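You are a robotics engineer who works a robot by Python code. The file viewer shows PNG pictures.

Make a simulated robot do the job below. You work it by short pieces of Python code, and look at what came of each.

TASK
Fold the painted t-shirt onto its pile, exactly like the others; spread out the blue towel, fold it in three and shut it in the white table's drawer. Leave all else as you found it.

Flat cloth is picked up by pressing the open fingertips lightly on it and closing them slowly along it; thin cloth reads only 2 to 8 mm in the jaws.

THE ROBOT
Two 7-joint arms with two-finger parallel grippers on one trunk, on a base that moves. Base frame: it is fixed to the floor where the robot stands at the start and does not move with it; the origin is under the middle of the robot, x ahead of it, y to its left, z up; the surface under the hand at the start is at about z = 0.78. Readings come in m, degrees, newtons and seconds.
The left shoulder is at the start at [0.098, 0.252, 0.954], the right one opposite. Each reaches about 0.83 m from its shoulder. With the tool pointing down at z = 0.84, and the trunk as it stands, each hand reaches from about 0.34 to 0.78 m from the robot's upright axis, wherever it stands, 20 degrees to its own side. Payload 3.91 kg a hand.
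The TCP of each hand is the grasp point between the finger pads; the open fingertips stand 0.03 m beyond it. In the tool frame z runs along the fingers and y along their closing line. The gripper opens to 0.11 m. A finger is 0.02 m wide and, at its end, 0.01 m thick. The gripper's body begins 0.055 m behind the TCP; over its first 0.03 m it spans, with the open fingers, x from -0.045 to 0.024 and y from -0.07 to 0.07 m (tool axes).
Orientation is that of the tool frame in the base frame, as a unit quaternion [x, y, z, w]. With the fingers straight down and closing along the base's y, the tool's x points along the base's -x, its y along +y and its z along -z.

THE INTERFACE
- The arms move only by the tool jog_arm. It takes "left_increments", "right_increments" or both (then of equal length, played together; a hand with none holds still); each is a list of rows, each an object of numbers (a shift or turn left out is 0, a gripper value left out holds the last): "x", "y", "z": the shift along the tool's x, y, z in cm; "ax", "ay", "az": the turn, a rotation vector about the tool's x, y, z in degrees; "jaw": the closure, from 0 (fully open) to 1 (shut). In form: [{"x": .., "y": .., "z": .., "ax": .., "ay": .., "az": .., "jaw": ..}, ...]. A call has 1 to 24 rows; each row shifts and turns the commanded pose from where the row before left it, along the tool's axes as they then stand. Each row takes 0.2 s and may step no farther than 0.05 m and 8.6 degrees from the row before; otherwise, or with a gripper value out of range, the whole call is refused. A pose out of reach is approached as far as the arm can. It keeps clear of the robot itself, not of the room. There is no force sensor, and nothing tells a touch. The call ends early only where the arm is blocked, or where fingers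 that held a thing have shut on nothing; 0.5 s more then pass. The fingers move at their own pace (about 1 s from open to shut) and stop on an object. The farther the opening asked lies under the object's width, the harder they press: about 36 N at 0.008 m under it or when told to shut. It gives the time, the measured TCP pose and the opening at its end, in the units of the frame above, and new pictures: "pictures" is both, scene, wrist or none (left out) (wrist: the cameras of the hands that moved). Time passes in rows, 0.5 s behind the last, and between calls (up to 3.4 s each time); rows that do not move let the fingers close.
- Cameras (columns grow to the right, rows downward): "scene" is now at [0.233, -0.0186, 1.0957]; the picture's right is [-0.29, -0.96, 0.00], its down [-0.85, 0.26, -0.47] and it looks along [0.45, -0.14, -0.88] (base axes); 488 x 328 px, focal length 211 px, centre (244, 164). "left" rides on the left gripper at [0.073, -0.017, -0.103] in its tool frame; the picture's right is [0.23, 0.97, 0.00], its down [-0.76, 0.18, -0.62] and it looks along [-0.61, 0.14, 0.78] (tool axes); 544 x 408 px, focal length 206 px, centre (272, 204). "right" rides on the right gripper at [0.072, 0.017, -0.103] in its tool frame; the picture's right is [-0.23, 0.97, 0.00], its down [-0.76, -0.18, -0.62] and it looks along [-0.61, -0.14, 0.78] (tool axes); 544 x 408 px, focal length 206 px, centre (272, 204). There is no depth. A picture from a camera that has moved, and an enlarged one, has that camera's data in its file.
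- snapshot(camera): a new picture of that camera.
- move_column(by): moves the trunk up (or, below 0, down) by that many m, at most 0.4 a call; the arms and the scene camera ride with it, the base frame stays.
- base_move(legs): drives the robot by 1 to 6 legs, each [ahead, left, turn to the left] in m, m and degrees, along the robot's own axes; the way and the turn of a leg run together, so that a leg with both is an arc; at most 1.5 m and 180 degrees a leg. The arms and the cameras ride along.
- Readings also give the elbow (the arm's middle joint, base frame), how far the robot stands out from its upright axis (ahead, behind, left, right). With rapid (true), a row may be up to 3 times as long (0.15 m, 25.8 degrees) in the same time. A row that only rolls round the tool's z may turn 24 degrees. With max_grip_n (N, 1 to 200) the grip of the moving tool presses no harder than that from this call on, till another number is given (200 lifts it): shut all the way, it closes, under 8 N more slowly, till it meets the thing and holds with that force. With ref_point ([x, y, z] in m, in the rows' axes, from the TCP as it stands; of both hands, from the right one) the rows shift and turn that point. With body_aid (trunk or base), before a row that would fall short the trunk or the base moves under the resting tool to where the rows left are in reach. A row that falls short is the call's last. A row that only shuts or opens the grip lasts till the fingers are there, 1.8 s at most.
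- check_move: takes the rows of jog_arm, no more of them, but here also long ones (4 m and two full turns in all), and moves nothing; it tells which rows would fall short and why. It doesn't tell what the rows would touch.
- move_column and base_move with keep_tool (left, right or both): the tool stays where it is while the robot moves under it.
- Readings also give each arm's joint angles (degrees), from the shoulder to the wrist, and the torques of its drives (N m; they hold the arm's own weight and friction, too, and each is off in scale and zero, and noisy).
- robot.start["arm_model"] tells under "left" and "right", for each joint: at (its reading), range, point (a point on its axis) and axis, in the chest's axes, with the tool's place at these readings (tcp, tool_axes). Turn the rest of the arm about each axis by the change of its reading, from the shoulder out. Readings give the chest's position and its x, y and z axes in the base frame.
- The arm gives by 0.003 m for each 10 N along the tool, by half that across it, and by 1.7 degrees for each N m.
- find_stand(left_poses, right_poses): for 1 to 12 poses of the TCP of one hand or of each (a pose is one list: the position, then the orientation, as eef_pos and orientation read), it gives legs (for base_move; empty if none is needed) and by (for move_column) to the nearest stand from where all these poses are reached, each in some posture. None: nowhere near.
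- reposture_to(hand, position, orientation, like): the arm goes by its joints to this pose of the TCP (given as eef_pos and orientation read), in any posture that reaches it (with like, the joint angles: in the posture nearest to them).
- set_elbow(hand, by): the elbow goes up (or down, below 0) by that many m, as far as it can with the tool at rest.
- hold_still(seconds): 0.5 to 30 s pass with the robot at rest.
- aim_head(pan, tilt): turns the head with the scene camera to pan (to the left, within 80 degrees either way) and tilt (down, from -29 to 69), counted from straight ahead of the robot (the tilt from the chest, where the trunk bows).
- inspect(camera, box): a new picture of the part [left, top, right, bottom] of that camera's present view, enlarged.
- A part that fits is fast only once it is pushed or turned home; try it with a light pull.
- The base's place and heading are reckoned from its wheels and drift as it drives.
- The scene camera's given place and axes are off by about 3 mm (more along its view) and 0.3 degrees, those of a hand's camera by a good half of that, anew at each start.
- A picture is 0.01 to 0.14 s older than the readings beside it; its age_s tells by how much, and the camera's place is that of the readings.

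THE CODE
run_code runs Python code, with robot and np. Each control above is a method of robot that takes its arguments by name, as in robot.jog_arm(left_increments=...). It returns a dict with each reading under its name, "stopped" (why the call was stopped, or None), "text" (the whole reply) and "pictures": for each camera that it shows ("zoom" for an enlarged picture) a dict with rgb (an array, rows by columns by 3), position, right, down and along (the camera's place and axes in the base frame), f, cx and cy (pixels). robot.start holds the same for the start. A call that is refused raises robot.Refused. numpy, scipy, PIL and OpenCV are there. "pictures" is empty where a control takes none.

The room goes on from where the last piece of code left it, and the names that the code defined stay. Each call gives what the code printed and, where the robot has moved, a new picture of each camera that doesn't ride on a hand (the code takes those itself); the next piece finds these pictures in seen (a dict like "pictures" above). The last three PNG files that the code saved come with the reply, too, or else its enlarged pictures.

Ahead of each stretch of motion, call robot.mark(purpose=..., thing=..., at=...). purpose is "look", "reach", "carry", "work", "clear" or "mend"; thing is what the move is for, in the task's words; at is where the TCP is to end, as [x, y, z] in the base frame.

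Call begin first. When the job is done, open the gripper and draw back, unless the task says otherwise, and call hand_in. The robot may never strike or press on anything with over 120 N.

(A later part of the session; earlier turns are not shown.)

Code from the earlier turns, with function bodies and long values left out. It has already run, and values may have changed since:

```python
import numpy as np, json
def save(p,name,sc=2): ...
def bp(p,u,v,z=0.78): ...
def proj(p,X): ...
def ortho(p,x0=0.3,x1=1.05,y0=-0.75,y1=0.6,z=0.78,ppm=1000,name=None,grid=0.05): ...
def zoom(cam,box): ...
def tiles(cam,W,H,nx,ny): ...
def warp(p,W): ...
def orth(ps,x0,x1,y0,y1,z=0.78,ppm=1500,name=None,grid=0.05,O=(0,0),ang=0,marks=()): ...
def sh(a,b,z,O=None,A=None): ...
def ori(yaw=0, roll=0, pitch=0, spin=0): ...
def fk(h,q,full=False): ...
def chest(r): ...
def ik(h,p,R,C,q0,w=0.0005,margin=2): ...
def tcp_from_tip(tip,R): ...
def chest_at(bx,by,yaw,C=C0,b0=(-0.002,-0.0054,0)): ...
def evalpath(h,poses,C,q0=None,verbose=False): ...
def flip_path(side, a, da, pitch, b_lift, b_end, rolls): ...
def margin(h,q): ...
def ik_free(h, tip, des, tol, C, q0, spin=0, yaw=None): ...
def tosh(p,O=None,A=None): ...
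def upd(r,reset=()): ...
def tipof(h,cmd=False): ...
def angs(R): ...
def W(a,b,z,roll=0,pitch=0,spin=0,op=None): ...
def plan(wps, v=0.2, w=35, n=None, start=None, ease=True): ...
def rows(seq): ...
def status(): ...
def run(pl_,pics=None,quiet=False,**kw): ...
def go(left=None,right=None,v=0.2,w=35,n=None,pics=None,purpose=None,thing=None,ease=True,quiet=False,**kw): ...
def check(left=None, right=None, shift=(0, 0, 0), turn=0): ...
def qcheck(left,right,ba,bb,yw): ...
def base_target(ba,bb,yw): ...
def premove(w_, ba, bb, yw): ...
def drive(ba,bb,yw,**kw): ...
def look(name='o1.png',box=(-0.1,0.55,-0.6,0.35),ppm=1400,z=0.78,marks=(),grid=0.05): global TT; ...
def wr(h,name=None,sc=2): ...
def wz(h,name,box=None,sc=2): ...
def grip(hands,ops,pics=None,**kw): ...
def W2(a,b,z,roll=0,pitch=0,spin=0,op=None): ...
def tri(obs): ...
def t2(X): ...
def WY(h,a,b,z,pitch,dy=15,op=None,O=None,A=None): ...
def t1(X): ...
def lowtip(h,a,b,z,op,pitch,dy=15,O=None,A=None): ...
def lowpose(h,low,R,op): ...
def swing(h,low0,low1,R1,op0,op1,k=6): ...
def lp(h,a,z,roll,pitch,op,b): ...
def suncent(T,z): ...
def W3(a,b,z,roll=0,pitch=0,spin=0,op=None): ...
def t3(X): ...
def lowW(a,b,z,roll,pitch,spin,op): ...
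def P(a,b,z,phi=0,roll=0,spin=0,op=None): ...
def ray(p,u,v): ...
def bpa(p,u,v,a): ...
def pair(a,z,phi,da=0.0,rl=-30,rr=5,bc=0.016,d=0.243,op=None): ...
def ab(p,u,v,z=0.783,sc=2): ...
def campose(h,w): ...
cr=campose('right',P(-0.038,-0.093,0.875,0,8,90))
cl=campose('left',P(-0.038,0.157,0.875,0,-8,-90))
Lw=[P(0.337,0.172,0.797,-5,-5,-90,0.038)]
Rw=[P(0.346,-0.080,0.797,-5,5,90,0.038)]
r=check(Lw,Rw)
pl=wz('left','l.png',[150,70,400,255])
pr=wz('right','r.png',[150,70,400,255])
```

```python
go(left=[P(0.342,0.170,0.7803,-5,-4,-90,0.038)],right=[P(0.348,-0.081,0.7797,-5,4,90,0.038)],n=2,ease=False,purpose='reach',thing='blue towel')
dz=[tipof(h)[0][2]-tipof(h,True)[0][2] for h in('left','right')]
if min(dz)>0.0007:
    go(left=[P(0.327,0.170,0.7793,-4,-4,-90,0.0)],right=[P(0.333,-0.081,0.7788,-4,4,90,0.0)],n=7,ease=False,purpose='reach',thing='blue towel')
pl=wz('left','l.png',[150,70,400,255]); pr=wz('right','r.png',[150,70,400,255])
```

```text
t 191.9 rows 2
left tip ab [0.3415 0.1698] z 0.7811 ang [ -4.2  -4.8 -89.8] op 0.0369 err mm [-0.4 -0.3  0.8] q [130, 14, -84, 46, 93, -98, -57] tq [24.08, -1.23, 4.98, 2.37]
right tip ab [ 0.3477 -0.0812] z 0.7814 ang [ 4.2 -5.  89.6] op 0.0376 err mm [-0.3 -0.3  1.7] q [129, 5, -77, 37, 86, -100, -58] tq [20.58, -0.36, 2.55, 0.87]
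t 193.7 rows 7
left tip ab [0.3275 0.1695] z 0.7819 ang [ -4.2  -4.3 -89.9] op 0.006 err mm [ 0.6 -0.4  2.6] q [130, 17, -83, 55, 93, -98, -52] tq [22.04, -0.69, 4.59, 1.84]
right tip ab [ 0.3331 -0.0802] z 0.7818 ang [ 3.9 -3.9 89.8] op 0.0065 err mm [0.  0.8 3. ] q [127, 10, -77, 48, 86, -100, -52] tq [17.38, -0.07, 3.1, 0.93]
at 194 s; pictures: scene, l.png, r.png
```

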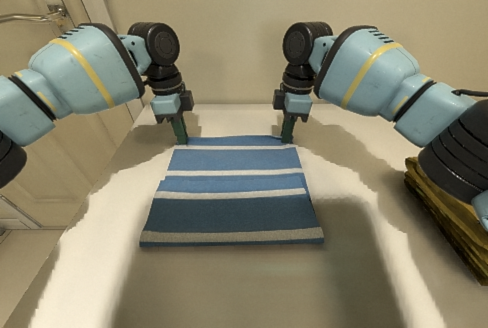

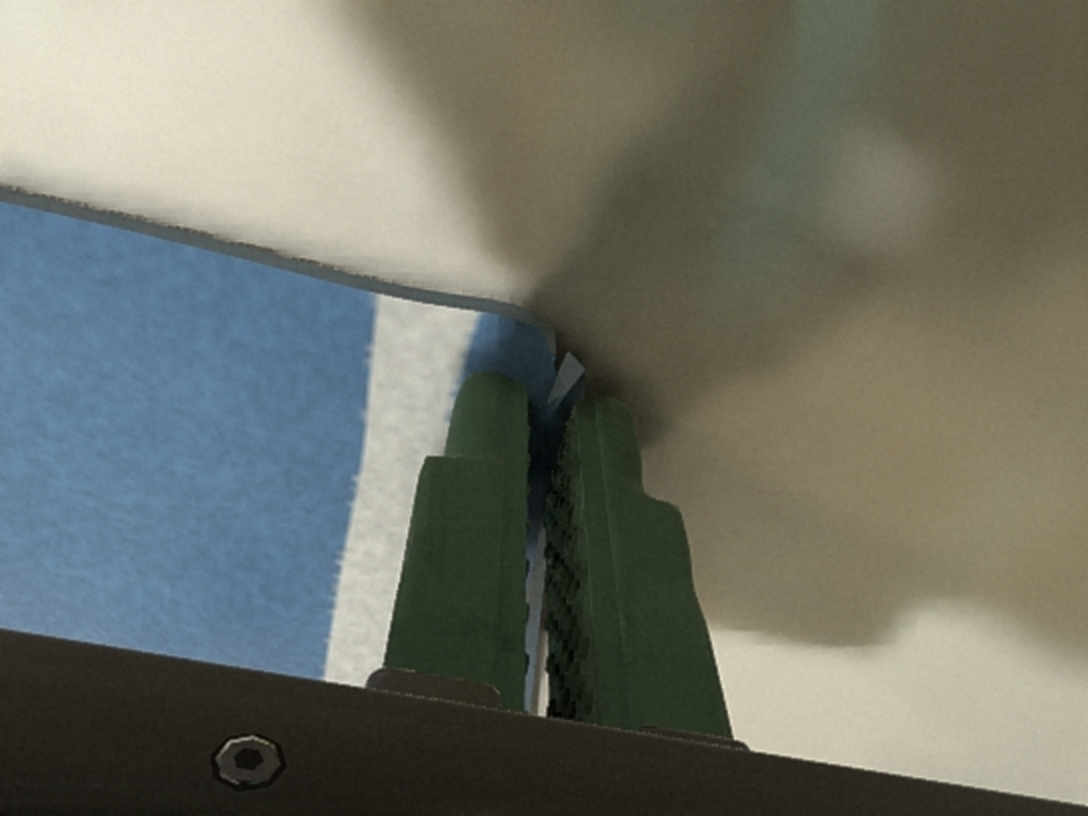

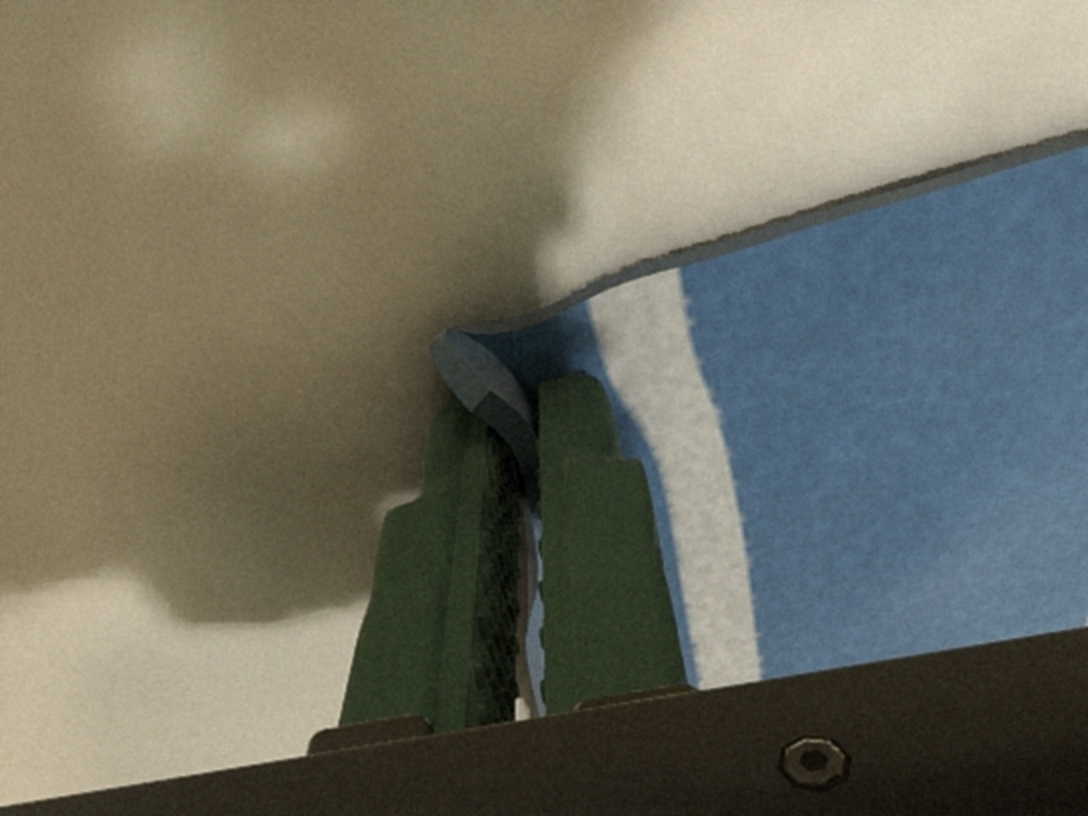

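```python
arc=[(0.308,0.828,-3),(0.262,0.873,2),(0.205,0.888,8),(0.152,0.872,15),(0.114,0.838,22),(0.094,0.808,28)]
Lw=[P(a,0.170-0.004*(0.33-a)/0.24,z,ph,-6,-90) for a,z,ph in arc]
Rw=[P(a+0.005,-0.080-0.004*(0.33-a)/0.24,z,ph,6,90) for a,z,ph in arc]
r=check(Lw,Rw)
if 'every row' in r['text']:
    go(left=Lw,right=Rw,v=0.12,w=36,purpose='work',thing='blue towel')
o=look('o1.png',box=(-0.08,0.35,-0.2,0.3),ppm=2000,z=0.793)
pl=wr('left','l.png'); pr=wr('right','r.png')
```

```text
every row is in reach
t 197.6 rows 15
left tip ab [0.0954 0.1651] z 0.8086 ang [ -6.9  27.8 -93.3] op 0.0058 err mm [ 1.5 -0.7  0.6] q [133, 46, -83, 144, 72, -91, 6] tq [14.97, -2.6, 5.35, 0.37]
right tip ab [ 0.0992 -0.0835] z 0.8083 ang [ 7.1 27.8 93.3] op 0.0027 err mm [0.2 0.4 0.3] q [126, 38, -76, 141, 69, -98, 8] tq [12.64, -0.23, 4.36, -1.33]
at 198 s; pictures: scene, o1.png, l.png, r.png
```

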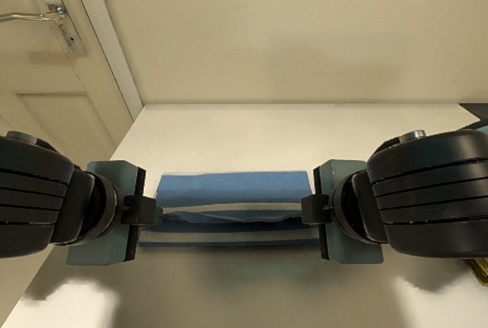

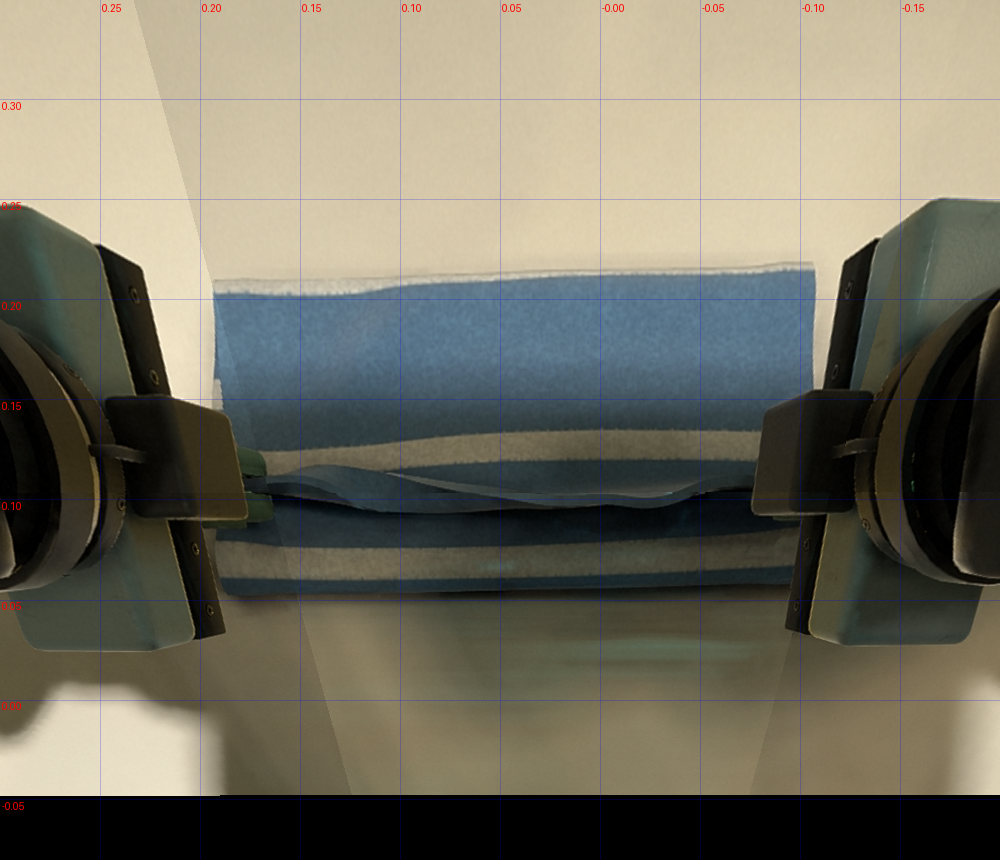

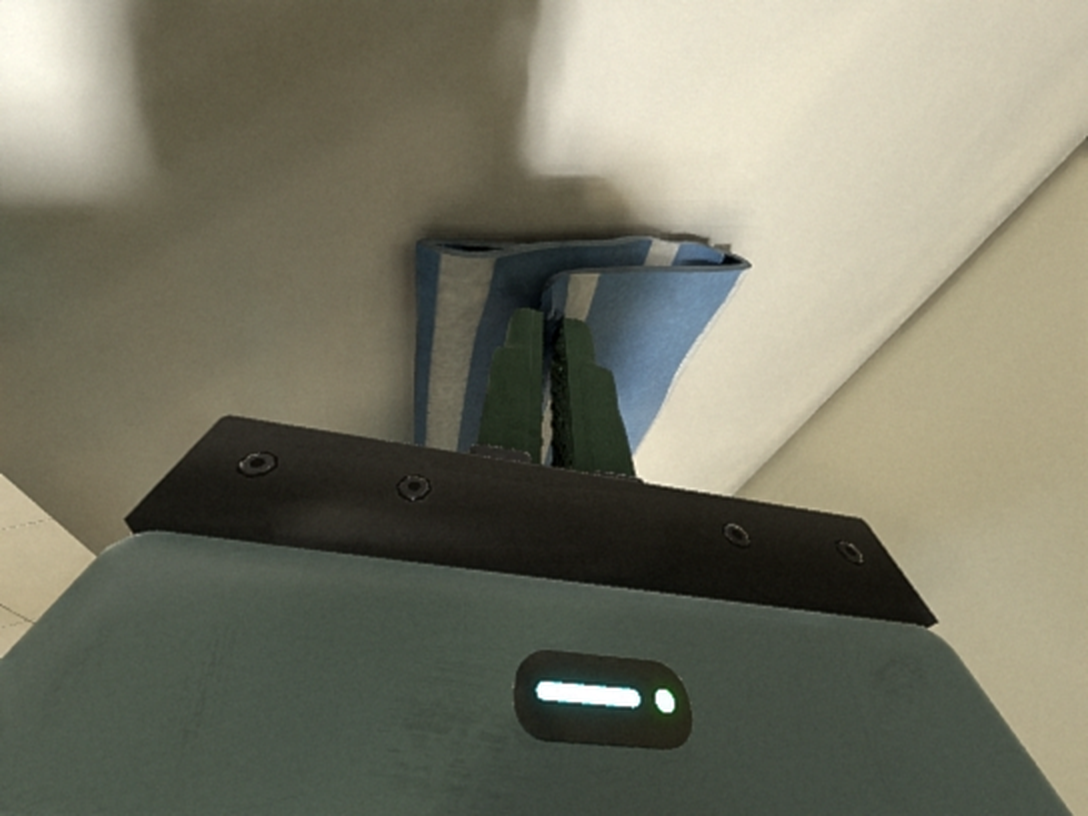

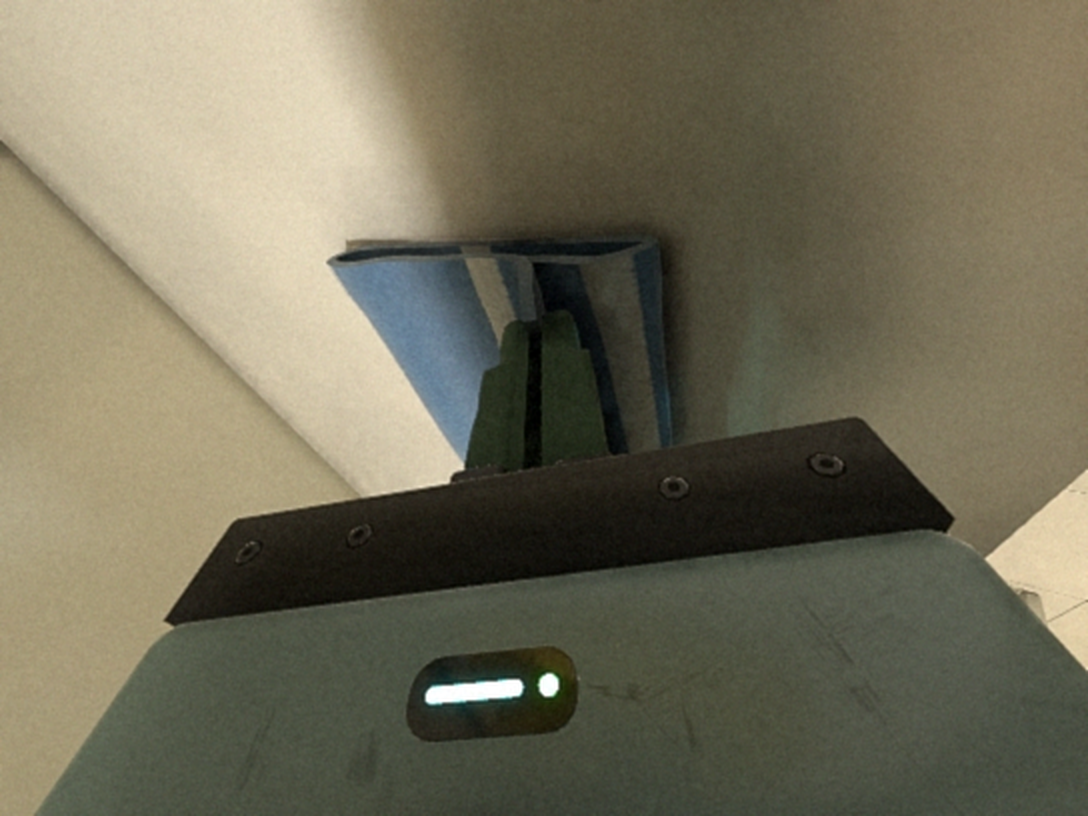

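```python
Lw=[P(0.087,0.168,0.806,22,-5,-90),P(0.086,0.169,0.807,21,-5,-90,0.026),P(0.074,0.178,0.84,15,-5,-90,0.034),P(0.068,0.178,0.865,10,-5,-90,0.04)]
Rw=[P(0.087,-0.081,0.806,22,5,90),P(0.086,-0.082,0.807,21,5,90,0.026),P(0.074,-0.092,0.84,15,5,90,0.034),P(0.068,-0.105,0.865,12,5,90,0.04)]
r=check(Lw,Rw)
if 'every row' in r['text']:
    go(left=Lw,right=Rw,v=0.07,w=25,purpose='clear',thing='blue towel')
o=look('o1.png',box=(-0.08,0.35,-0.2,0.3),ppm=2000,z=0.793)
pl=wr('left','l.png'); pr=wr('right','r.png')
```

```text
every row is in reach
t 199.9 rows 9
left tip ab [0.0686 0.1781] z 0.8657 ang [ -5.1   9.9 -91. ] op 0.0399 err mm [0.6 0.1 0.7] q [139, 46, -75, 133, 102, -96, -2] tq [15.11, -2.91, 6.19, -0.07]
right tip ab [ 0.0682 -0.1048] z 0.8651 ang [ 5.2 11.9 91.2] op 0.0403 err mm [0.2 0.2 0.1] q [134, 40, -69, 133, 98, -101, 3] tq [12.31, -0.05, 4.31, -2.17]
at 200 s; pictures: scene, o1.png, l.png, r.png
```

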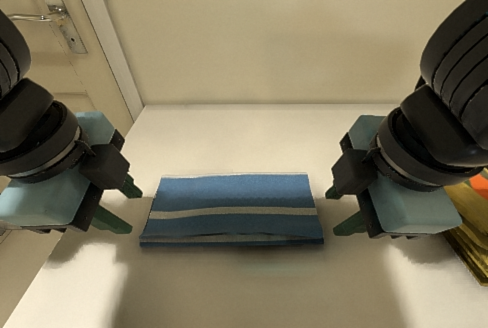

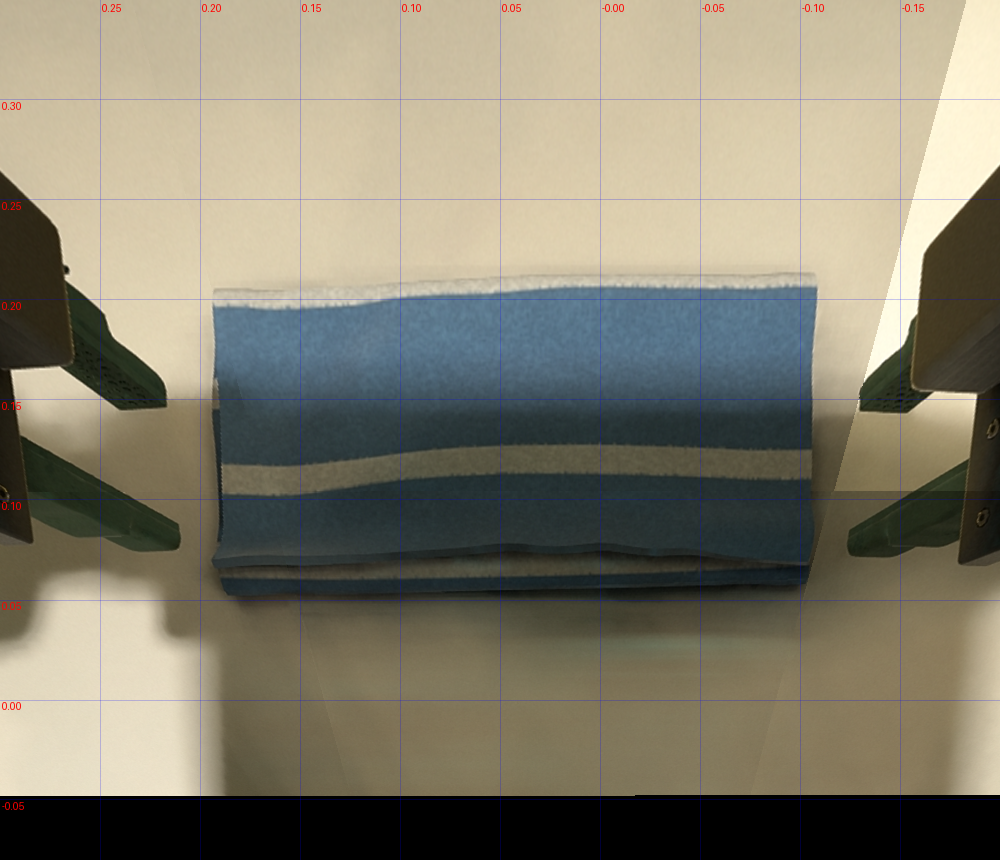

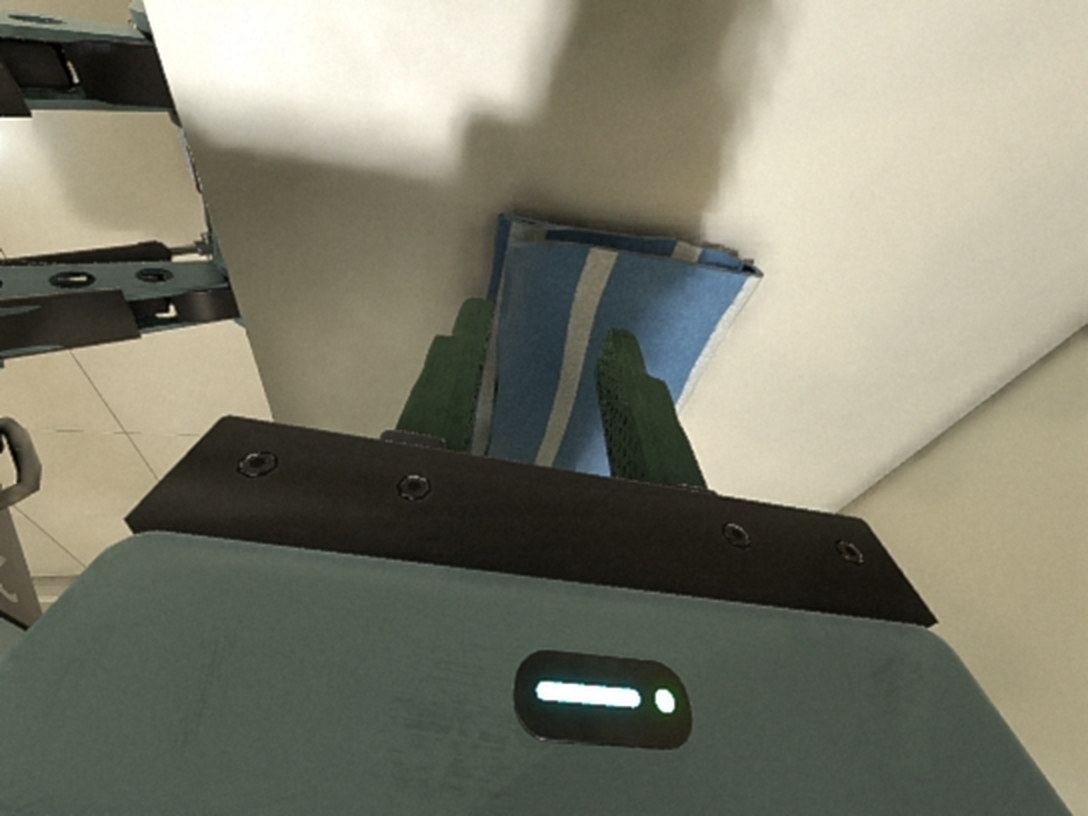

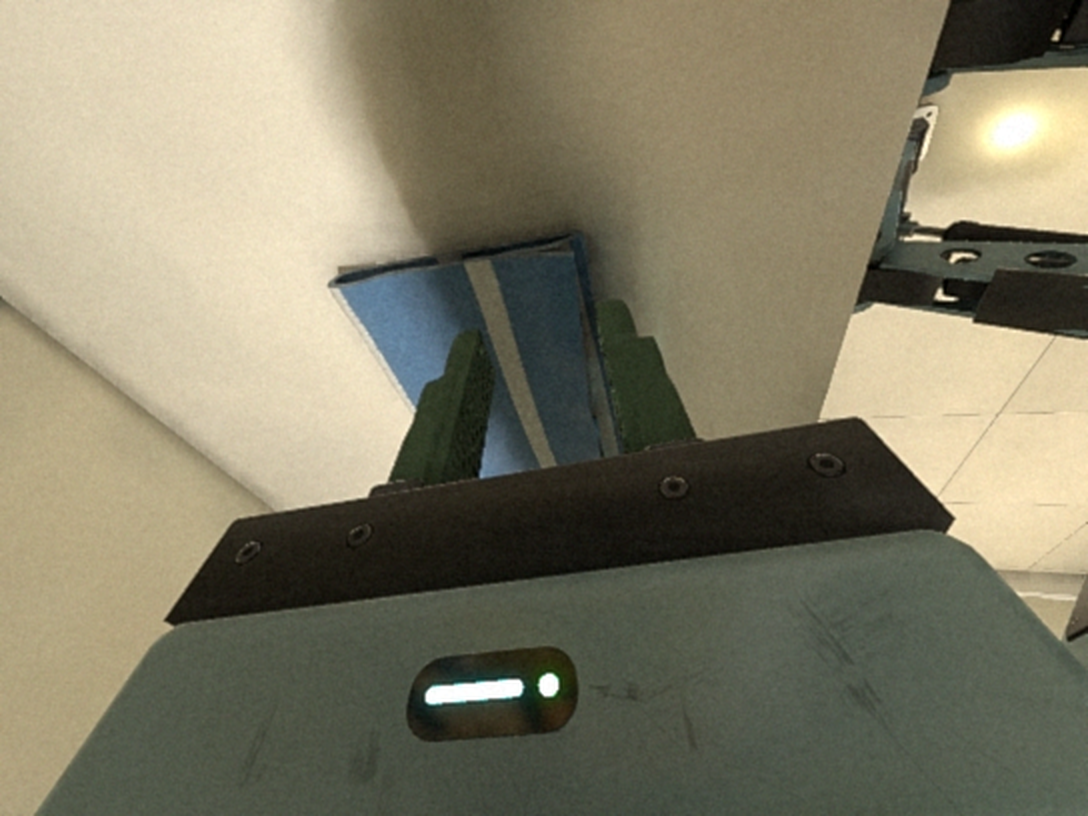

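```python
for ba in(-0.70,-0.73,-0.76):
    for ph in(75,90):
        Rw=[premove(P(ba+0.413,-0.105,0.865,12,5,90),ba,0.03,0)]
        Rw=[P(ba+0.413,-0.10,0.865,12,5,90),P(-0.2,-0.15,0.76,55,0,90),P(-0.11,-0.168,0.70,ph,0,90),P(-0.055,-0.168,0.70,ph,0,90),P(-0.2,-0.168,0.70,ph,0,90),P(-0.30,-0.168,0.70,ph,0,90),P(-0.335,-0.168,0.70,ph,0,90),P(-0.37,-0.168,0.705,ph,0,90)]
        print(ba,ph,qcheck(None,Rw,ba,0.03,0)[:330])
```

```text
-0.7 75 right hand would fall short: row 2, 3, 6, 7, 8 (row 2: joint 4 at its end (1 is at the shoulder); short by 0.072 m and 21.0 degrees; the last pose is in reach with the trunk moved by 0.1 m; with body_aid the robot looks for a place from which the rows are in reach)
-0.7 90 right hand would fall short: row 2, 3 (row 2: joint 4 at its end (1 is at the shoulder); short by 0.072 m and 21.0 degrees; another posture of the arm reaches the last pose; with body_aid the robot looks for a place from which the rows are in reach)
-0.73 75 right hand would fall short: row 6, 7, 8 (row 6: joint 4 at its end (1 is at the shoulder); short by 0.038 m and 0.0 degrees; the last pose is in reach with the trunk moved by 0.1 m; with body_aid the robot looks for a place from which the rows are in reach)
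-0.73 90 every row is in reach
-0.76 75 right hand would fall short: row 6, 7, 8 (row 6: joint 4 at its end (1 is at the shoulder); short by 0.008 m and 0.0 degrees; the last pose is in reach with the trunk moved by 0.05 m; with body_aid the robot looks for a place from which the rows are in reach)
-0.76 90 every row is in reach
at 200 s; pictures: scene
```

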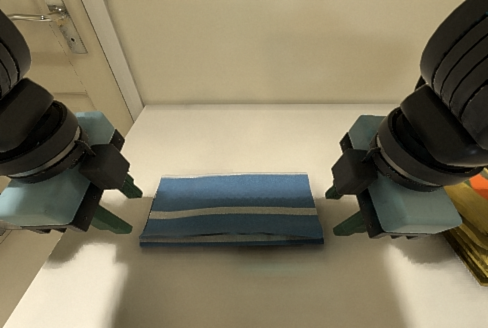

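```python
robot.mark(purpose='reach',thing="white table's drawer",at=[round(float(x),3) for x in sh(-0.33,-0.10,0.895)])
p0=robot.snapshot(camera='scene')['pictures']['scene']
r=drive(-0.745,0.03,0)
p=robot.snapshot(camera='scene')['pictures']['scene']; save(p,'s.png',2)
pl=wr('left','l.png'); pr=wr('right','r.png')
```

```text
leg [-0.401  0.005  0.07 ] None [-0.2712, -0.0071, 8.5] [-0.739  0.029] [0.45, 0.32, 0.54, 0.52]
left tip ab [-0.328   0.1855] z 0.8660 ang [ -5.2  10.  -90.5] op 0.0399 err mm [0. 0. 0.] q [139, 46, -75, 133, 102, -96, -2] tq [15.52, -2.24, 5.31, -0.73]
right tip ab [-0.3263 -0.097 ] z 0.8654 ang [ 5.2 11.9 91.5] op 0.0403 err mm [0. 0. 0.] q [134, 40, -69, 133, 98, -101, 3] tq [12.98, -0.36, 4.37, -2.44]
at 203 s; pictures: scene, s.png, l.png, r.png
```

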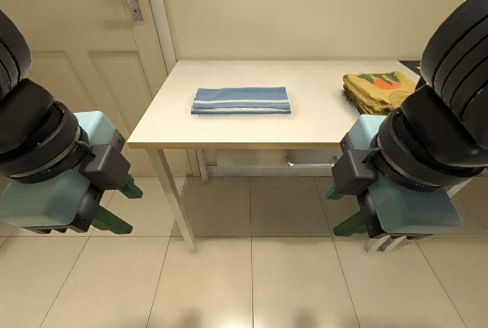

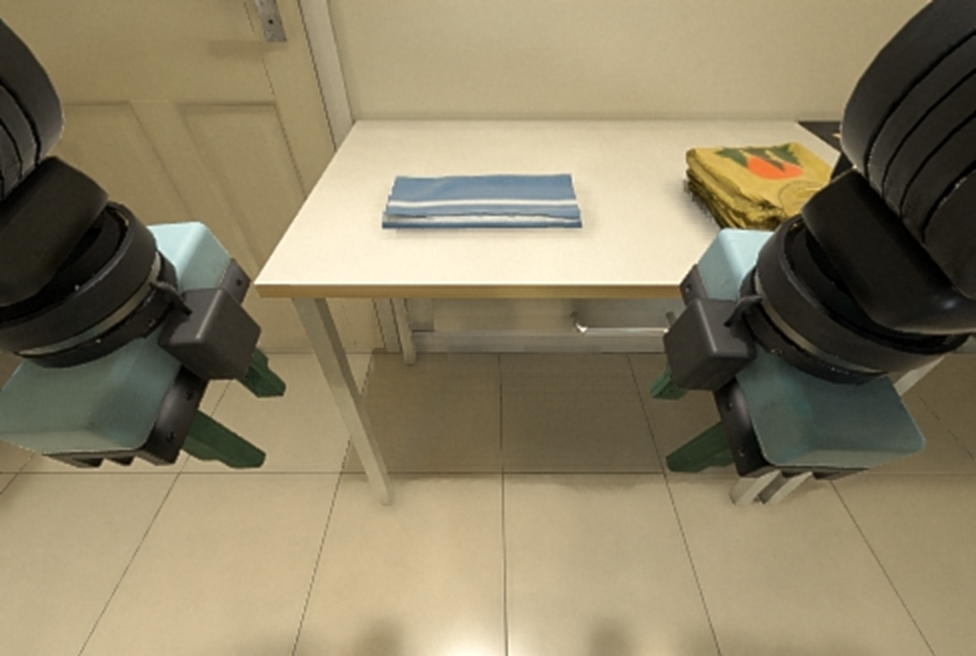

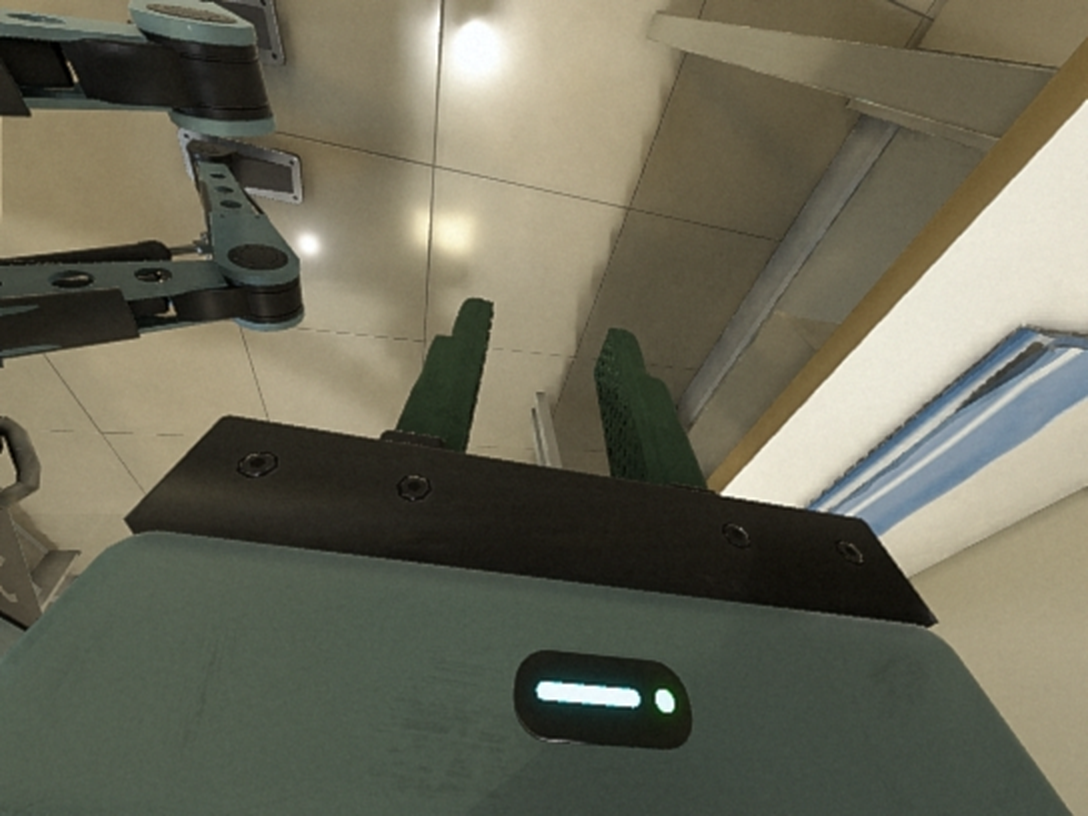

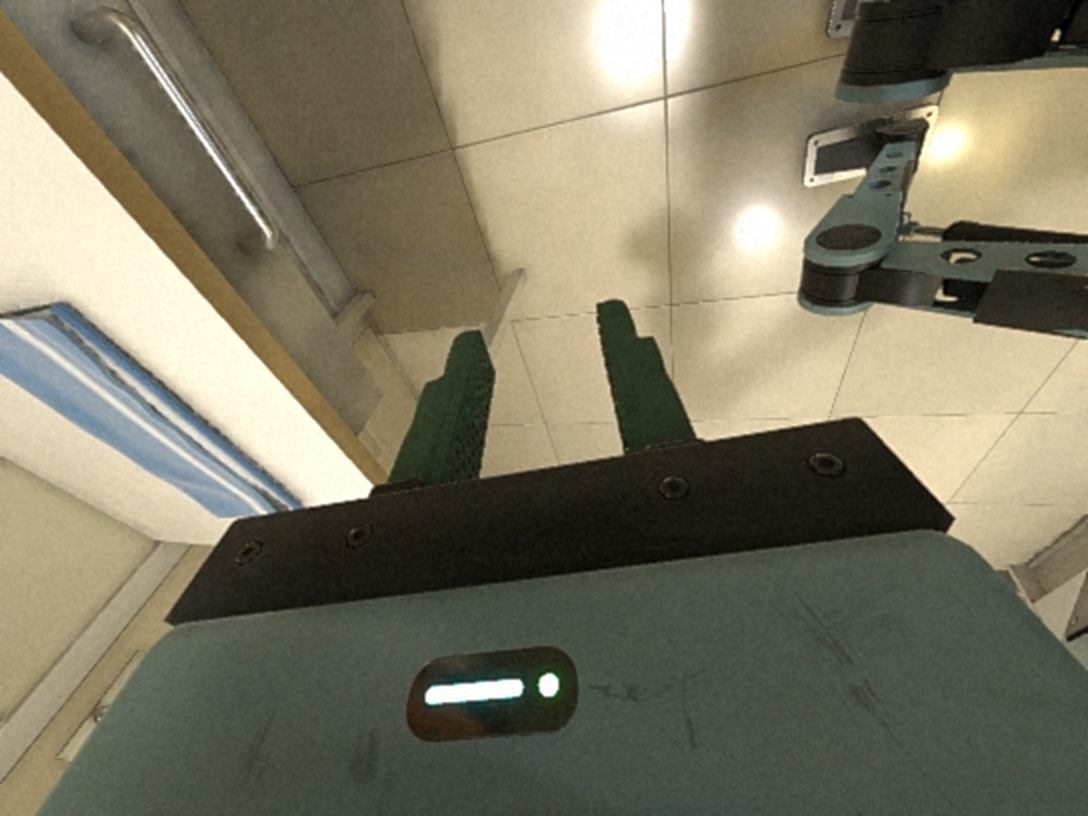

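```python
zs=zoom('scene',[270,140,350,194]); zr=zoom('right',[20,0,200,135])
q,res=tri([(p,583/2,330/2),(pr,272/2,240/2)]); print(tosh(q),q[2],res)
Rw=[P(-0.215,-0.138,0.79,45,2,90,0.045),P(-0.125,-0.168,0.703,90,0,90,0.05)]
r=check(None,Rw)
if 'every row' in r['text']:
    go(right=Rw,v=0.18,w=40,purpose='reach',thing="white table's drawer")
p=robot.snapshot(camera='scene')['pictures']['scene']; save(p,'s.png',2)
pr=wr('right','r.png')
```

```text
[-0.06775684 -0.09876721] 0.7015739770560193 [0.001 0.001]
every row is in reach
t 205.3 rows 11
left tip ab [-0.3281  0.1854] z 0.8659 ang [ -5.2  10.  -90.5] op 0.0399 err mm [-0.1 -0.1 -0.1] q [139, 46, -75, 133, 102, -96, -2] tq [14.98, -1.98, 5.34, 0.06]
right tip ab [-0.125  -0.1677] z 0.7029 ang [ 65.   89.6 154.9] op 0.0493 err mm [-0.   0.3 -0.1] q [98, 46, -103, 116, -40, -79, 20] tq [13.14, 1.74, 4.8, 3.05]
at 205 s; pictures: scene, s.png, r.png
```

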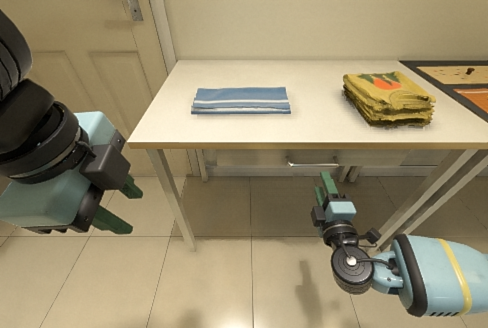

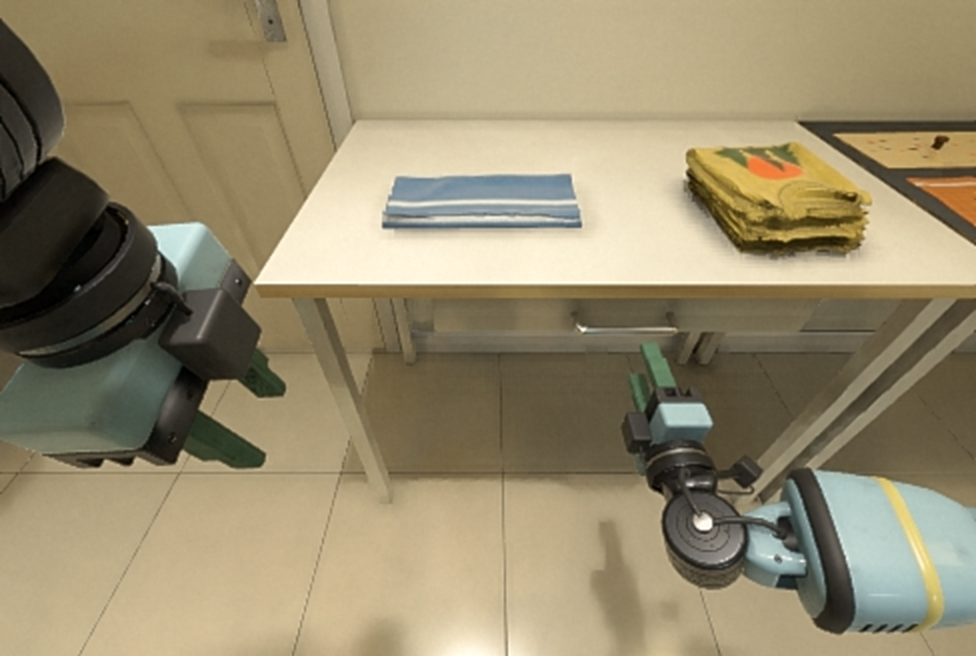

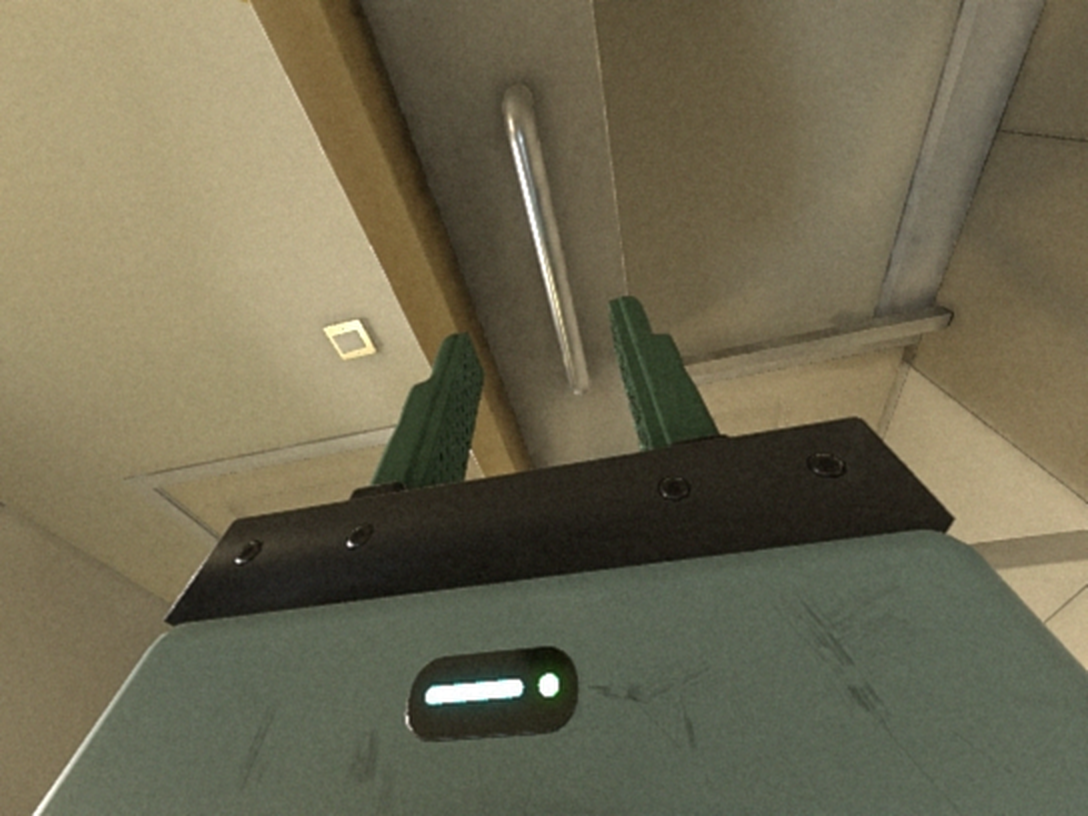

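```python
zs=zoom('scene',[270,140,350,194]); save(zs,'z.png',2)
def barfit(obs):
    # lines along b: each (pic,u,v) gives a line in the (a,z) plane
    A=[];B=[]
    for p_,u,v in obs:
        o,d=ray(p_,u,v); oa=tosh(o)[0]; da=tosh(o+d)[0]-oa
        n=np.array([d[2],-da]); n/=np.linalg.norm(n); A.append(n); B.append(n@np.array([oa,o[2]]))
    return np.linalg.lstsq(np.array(A),np.array(B),rcond=None)[0].round(4)
print('bar',barfit([(p,630/2,329.5/2),(pr,545/2,245/2)]))
print('front lower edge',barfit([(p,630/2,332/2),(pr,611/2,150/2)]))
print('table edge top',barfit([(p,630/2,285.5/2),(pr,340/2,182/2)]),'bottom',barfit([(p,630/2,298/2),(pr,400/2,162/2)]))
for u,v in((517,98),(520,125),(580,388)): print(bpa(pr,u/2,v/2,-0.04),bpa(pr,u/2,v/2,-0.07))
```

```text
bar [-0.0652  0.6989]
front lower edge [-0.033   0.6612]
table edge top [-0.0636  0.7767] bottom [-0.058   0.7508]
[-0.04  -0.236  0.698] [-0.07  -0.237  0.697]
[-0.04  -0.226  0.699] [-0.07  -0.228  0.698]
[-0.04  -0.08   0.699] [-0.07  -0.102  0.697]
at 205 s; pictures: z.png
```

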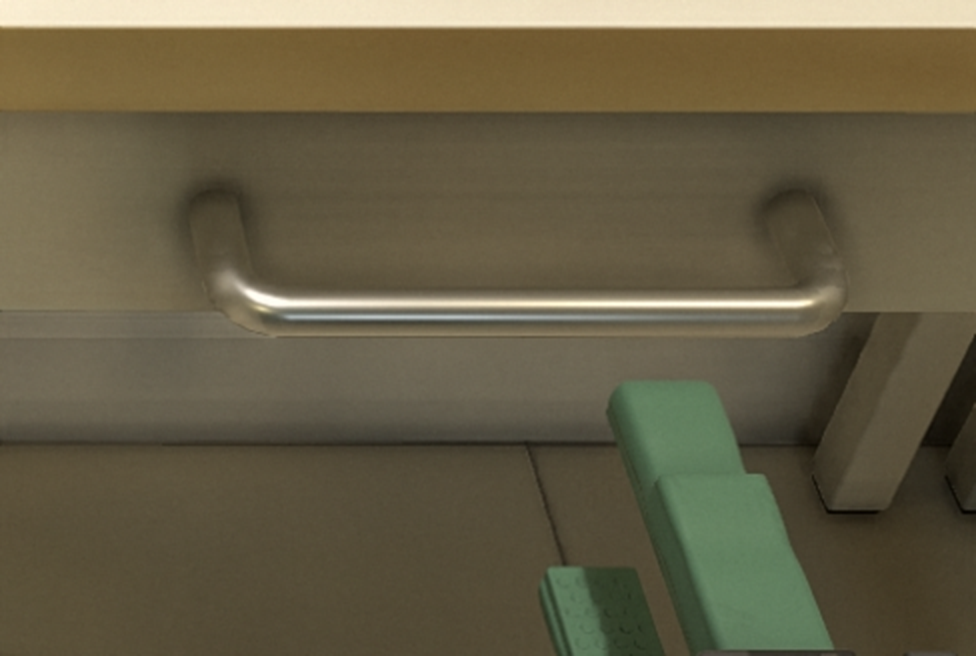

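```python
print('root',ab(zs,215,207,0.70),ab(zs,792,207,0.70),'bar',ab(zs,500,312,0.70))
go(right=[P(-0.047,-0.168,0.70,90,0,90,0.03)],v=0.1,purpose='reach',thing="white table's drawer")
grip(['right'],[0.0])
pr=wr('right','r.png')
```

```text
root [-0.035 -0.093] [-0.034 -0.23 ] bar [-0.07  -0.153]
t 206.9 rows 5
left tip ab [-0.328   0.1854] z 0.8658 ang [ -5.2  10.  -90.5] op 0.0399 err mm [ 0.  -0.1 -0.2] q [139, 46, -75, 133, 102, -96, -2] tq [14.8, -1.81, 5.73, -0.19]
right tip ab [-0.0463 -0.1674] z 0.6999 ang [ 139.    89.5 -131.1] op 0.0292 err mm [ 0.6  0.7 -0.1] q [101, 41, -100, 101, -36, -69, 24] tq [15.3, 1.15, 5.17, 1.99]
t 207.5 rows 1
left tip ab [-0.3276  0.1855] z 0.8656 ang [ -5.1  10.  -90.5] op 0.0399 err mm [ 0.4  0.  -0.4] q [139, 46, -75, 133, 102, -96, -2] tq [15.49, -1.91, 5.75, -1.25]
right tip ab [-0.0474 -0.1675] z 0.6965 ang [ 90.   89.7 180. ] op 0.0117 err mm [-0.5  0.4 -3.5] q [101, 41, -100, 101, -36, -69, 24] tq [19.4, 1.37, 7.46, 2.57]
at 208 s; pictures: scene, r.png
```

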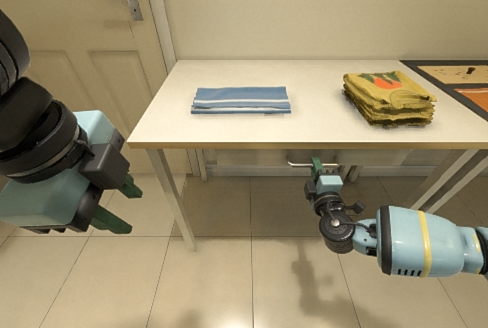

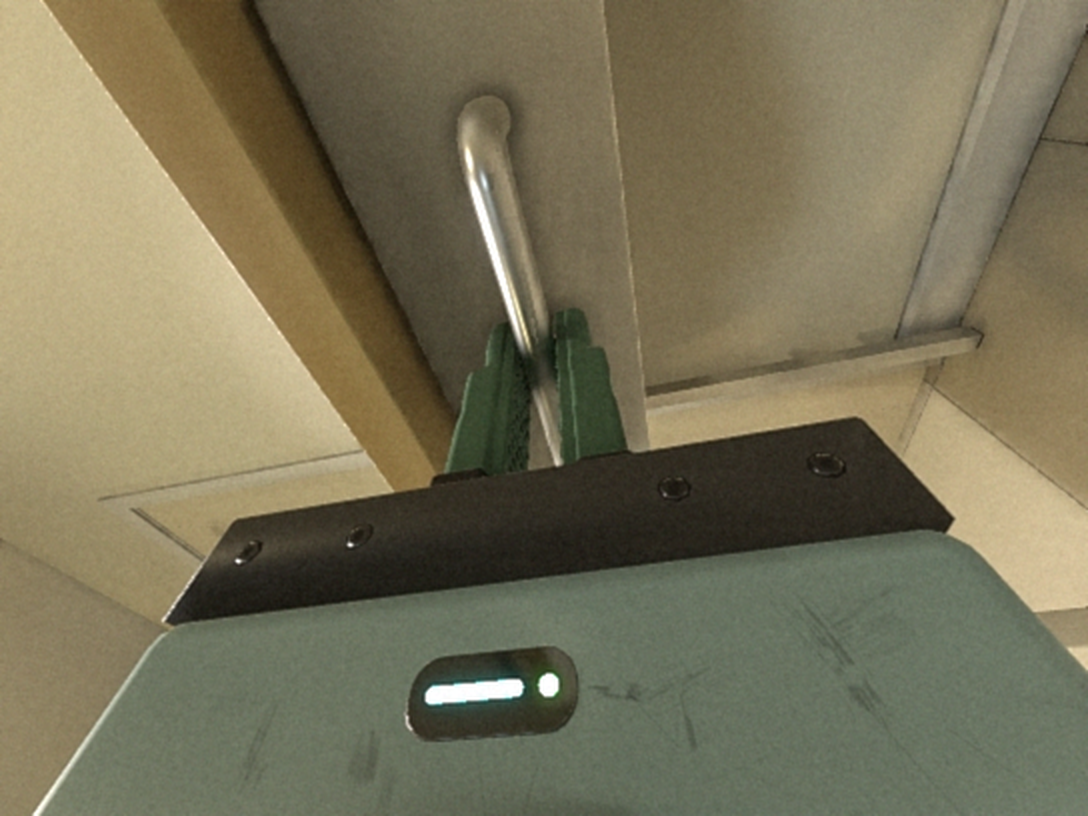

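```python
go(right=[P(-0.052,-0.1678,0.6965,90,0,90),P(-0.227,-0.168,0.6965,90,0,90)],v=0.1,purpose='work',thing="white table's drawer")
p=robot.snapshot(camera='scene')['pictures']['scene']; save(p,'s.png',2)
pr=wr('right','r.png'); pl=wr('left','l.png')
```

```text
t 210.1 rows 11
left tip ab [-0.3274  0.1857] z 0.8654 ang [ -5.1  10.  -90.5] op 0.0399 err mm [ 0.6  0.3 -0.6] q [139, 46, -75, 133, 102, -96, -2] tq [16.05, -2.93, 5.07, -0.83]
right tip ab [-0.2204 -0.1691] z 0.6971 ang [-161.2   89.7  -71.2] op 0.0117 err mm [ 6.7 -0.1  0.6] q [91, 50, -108, 129, -50, -92, 16] tq [7.38, 2.11, 2.32, 6.93]
at 210 s; pictures: scene, s.png, r.png, l.png
```

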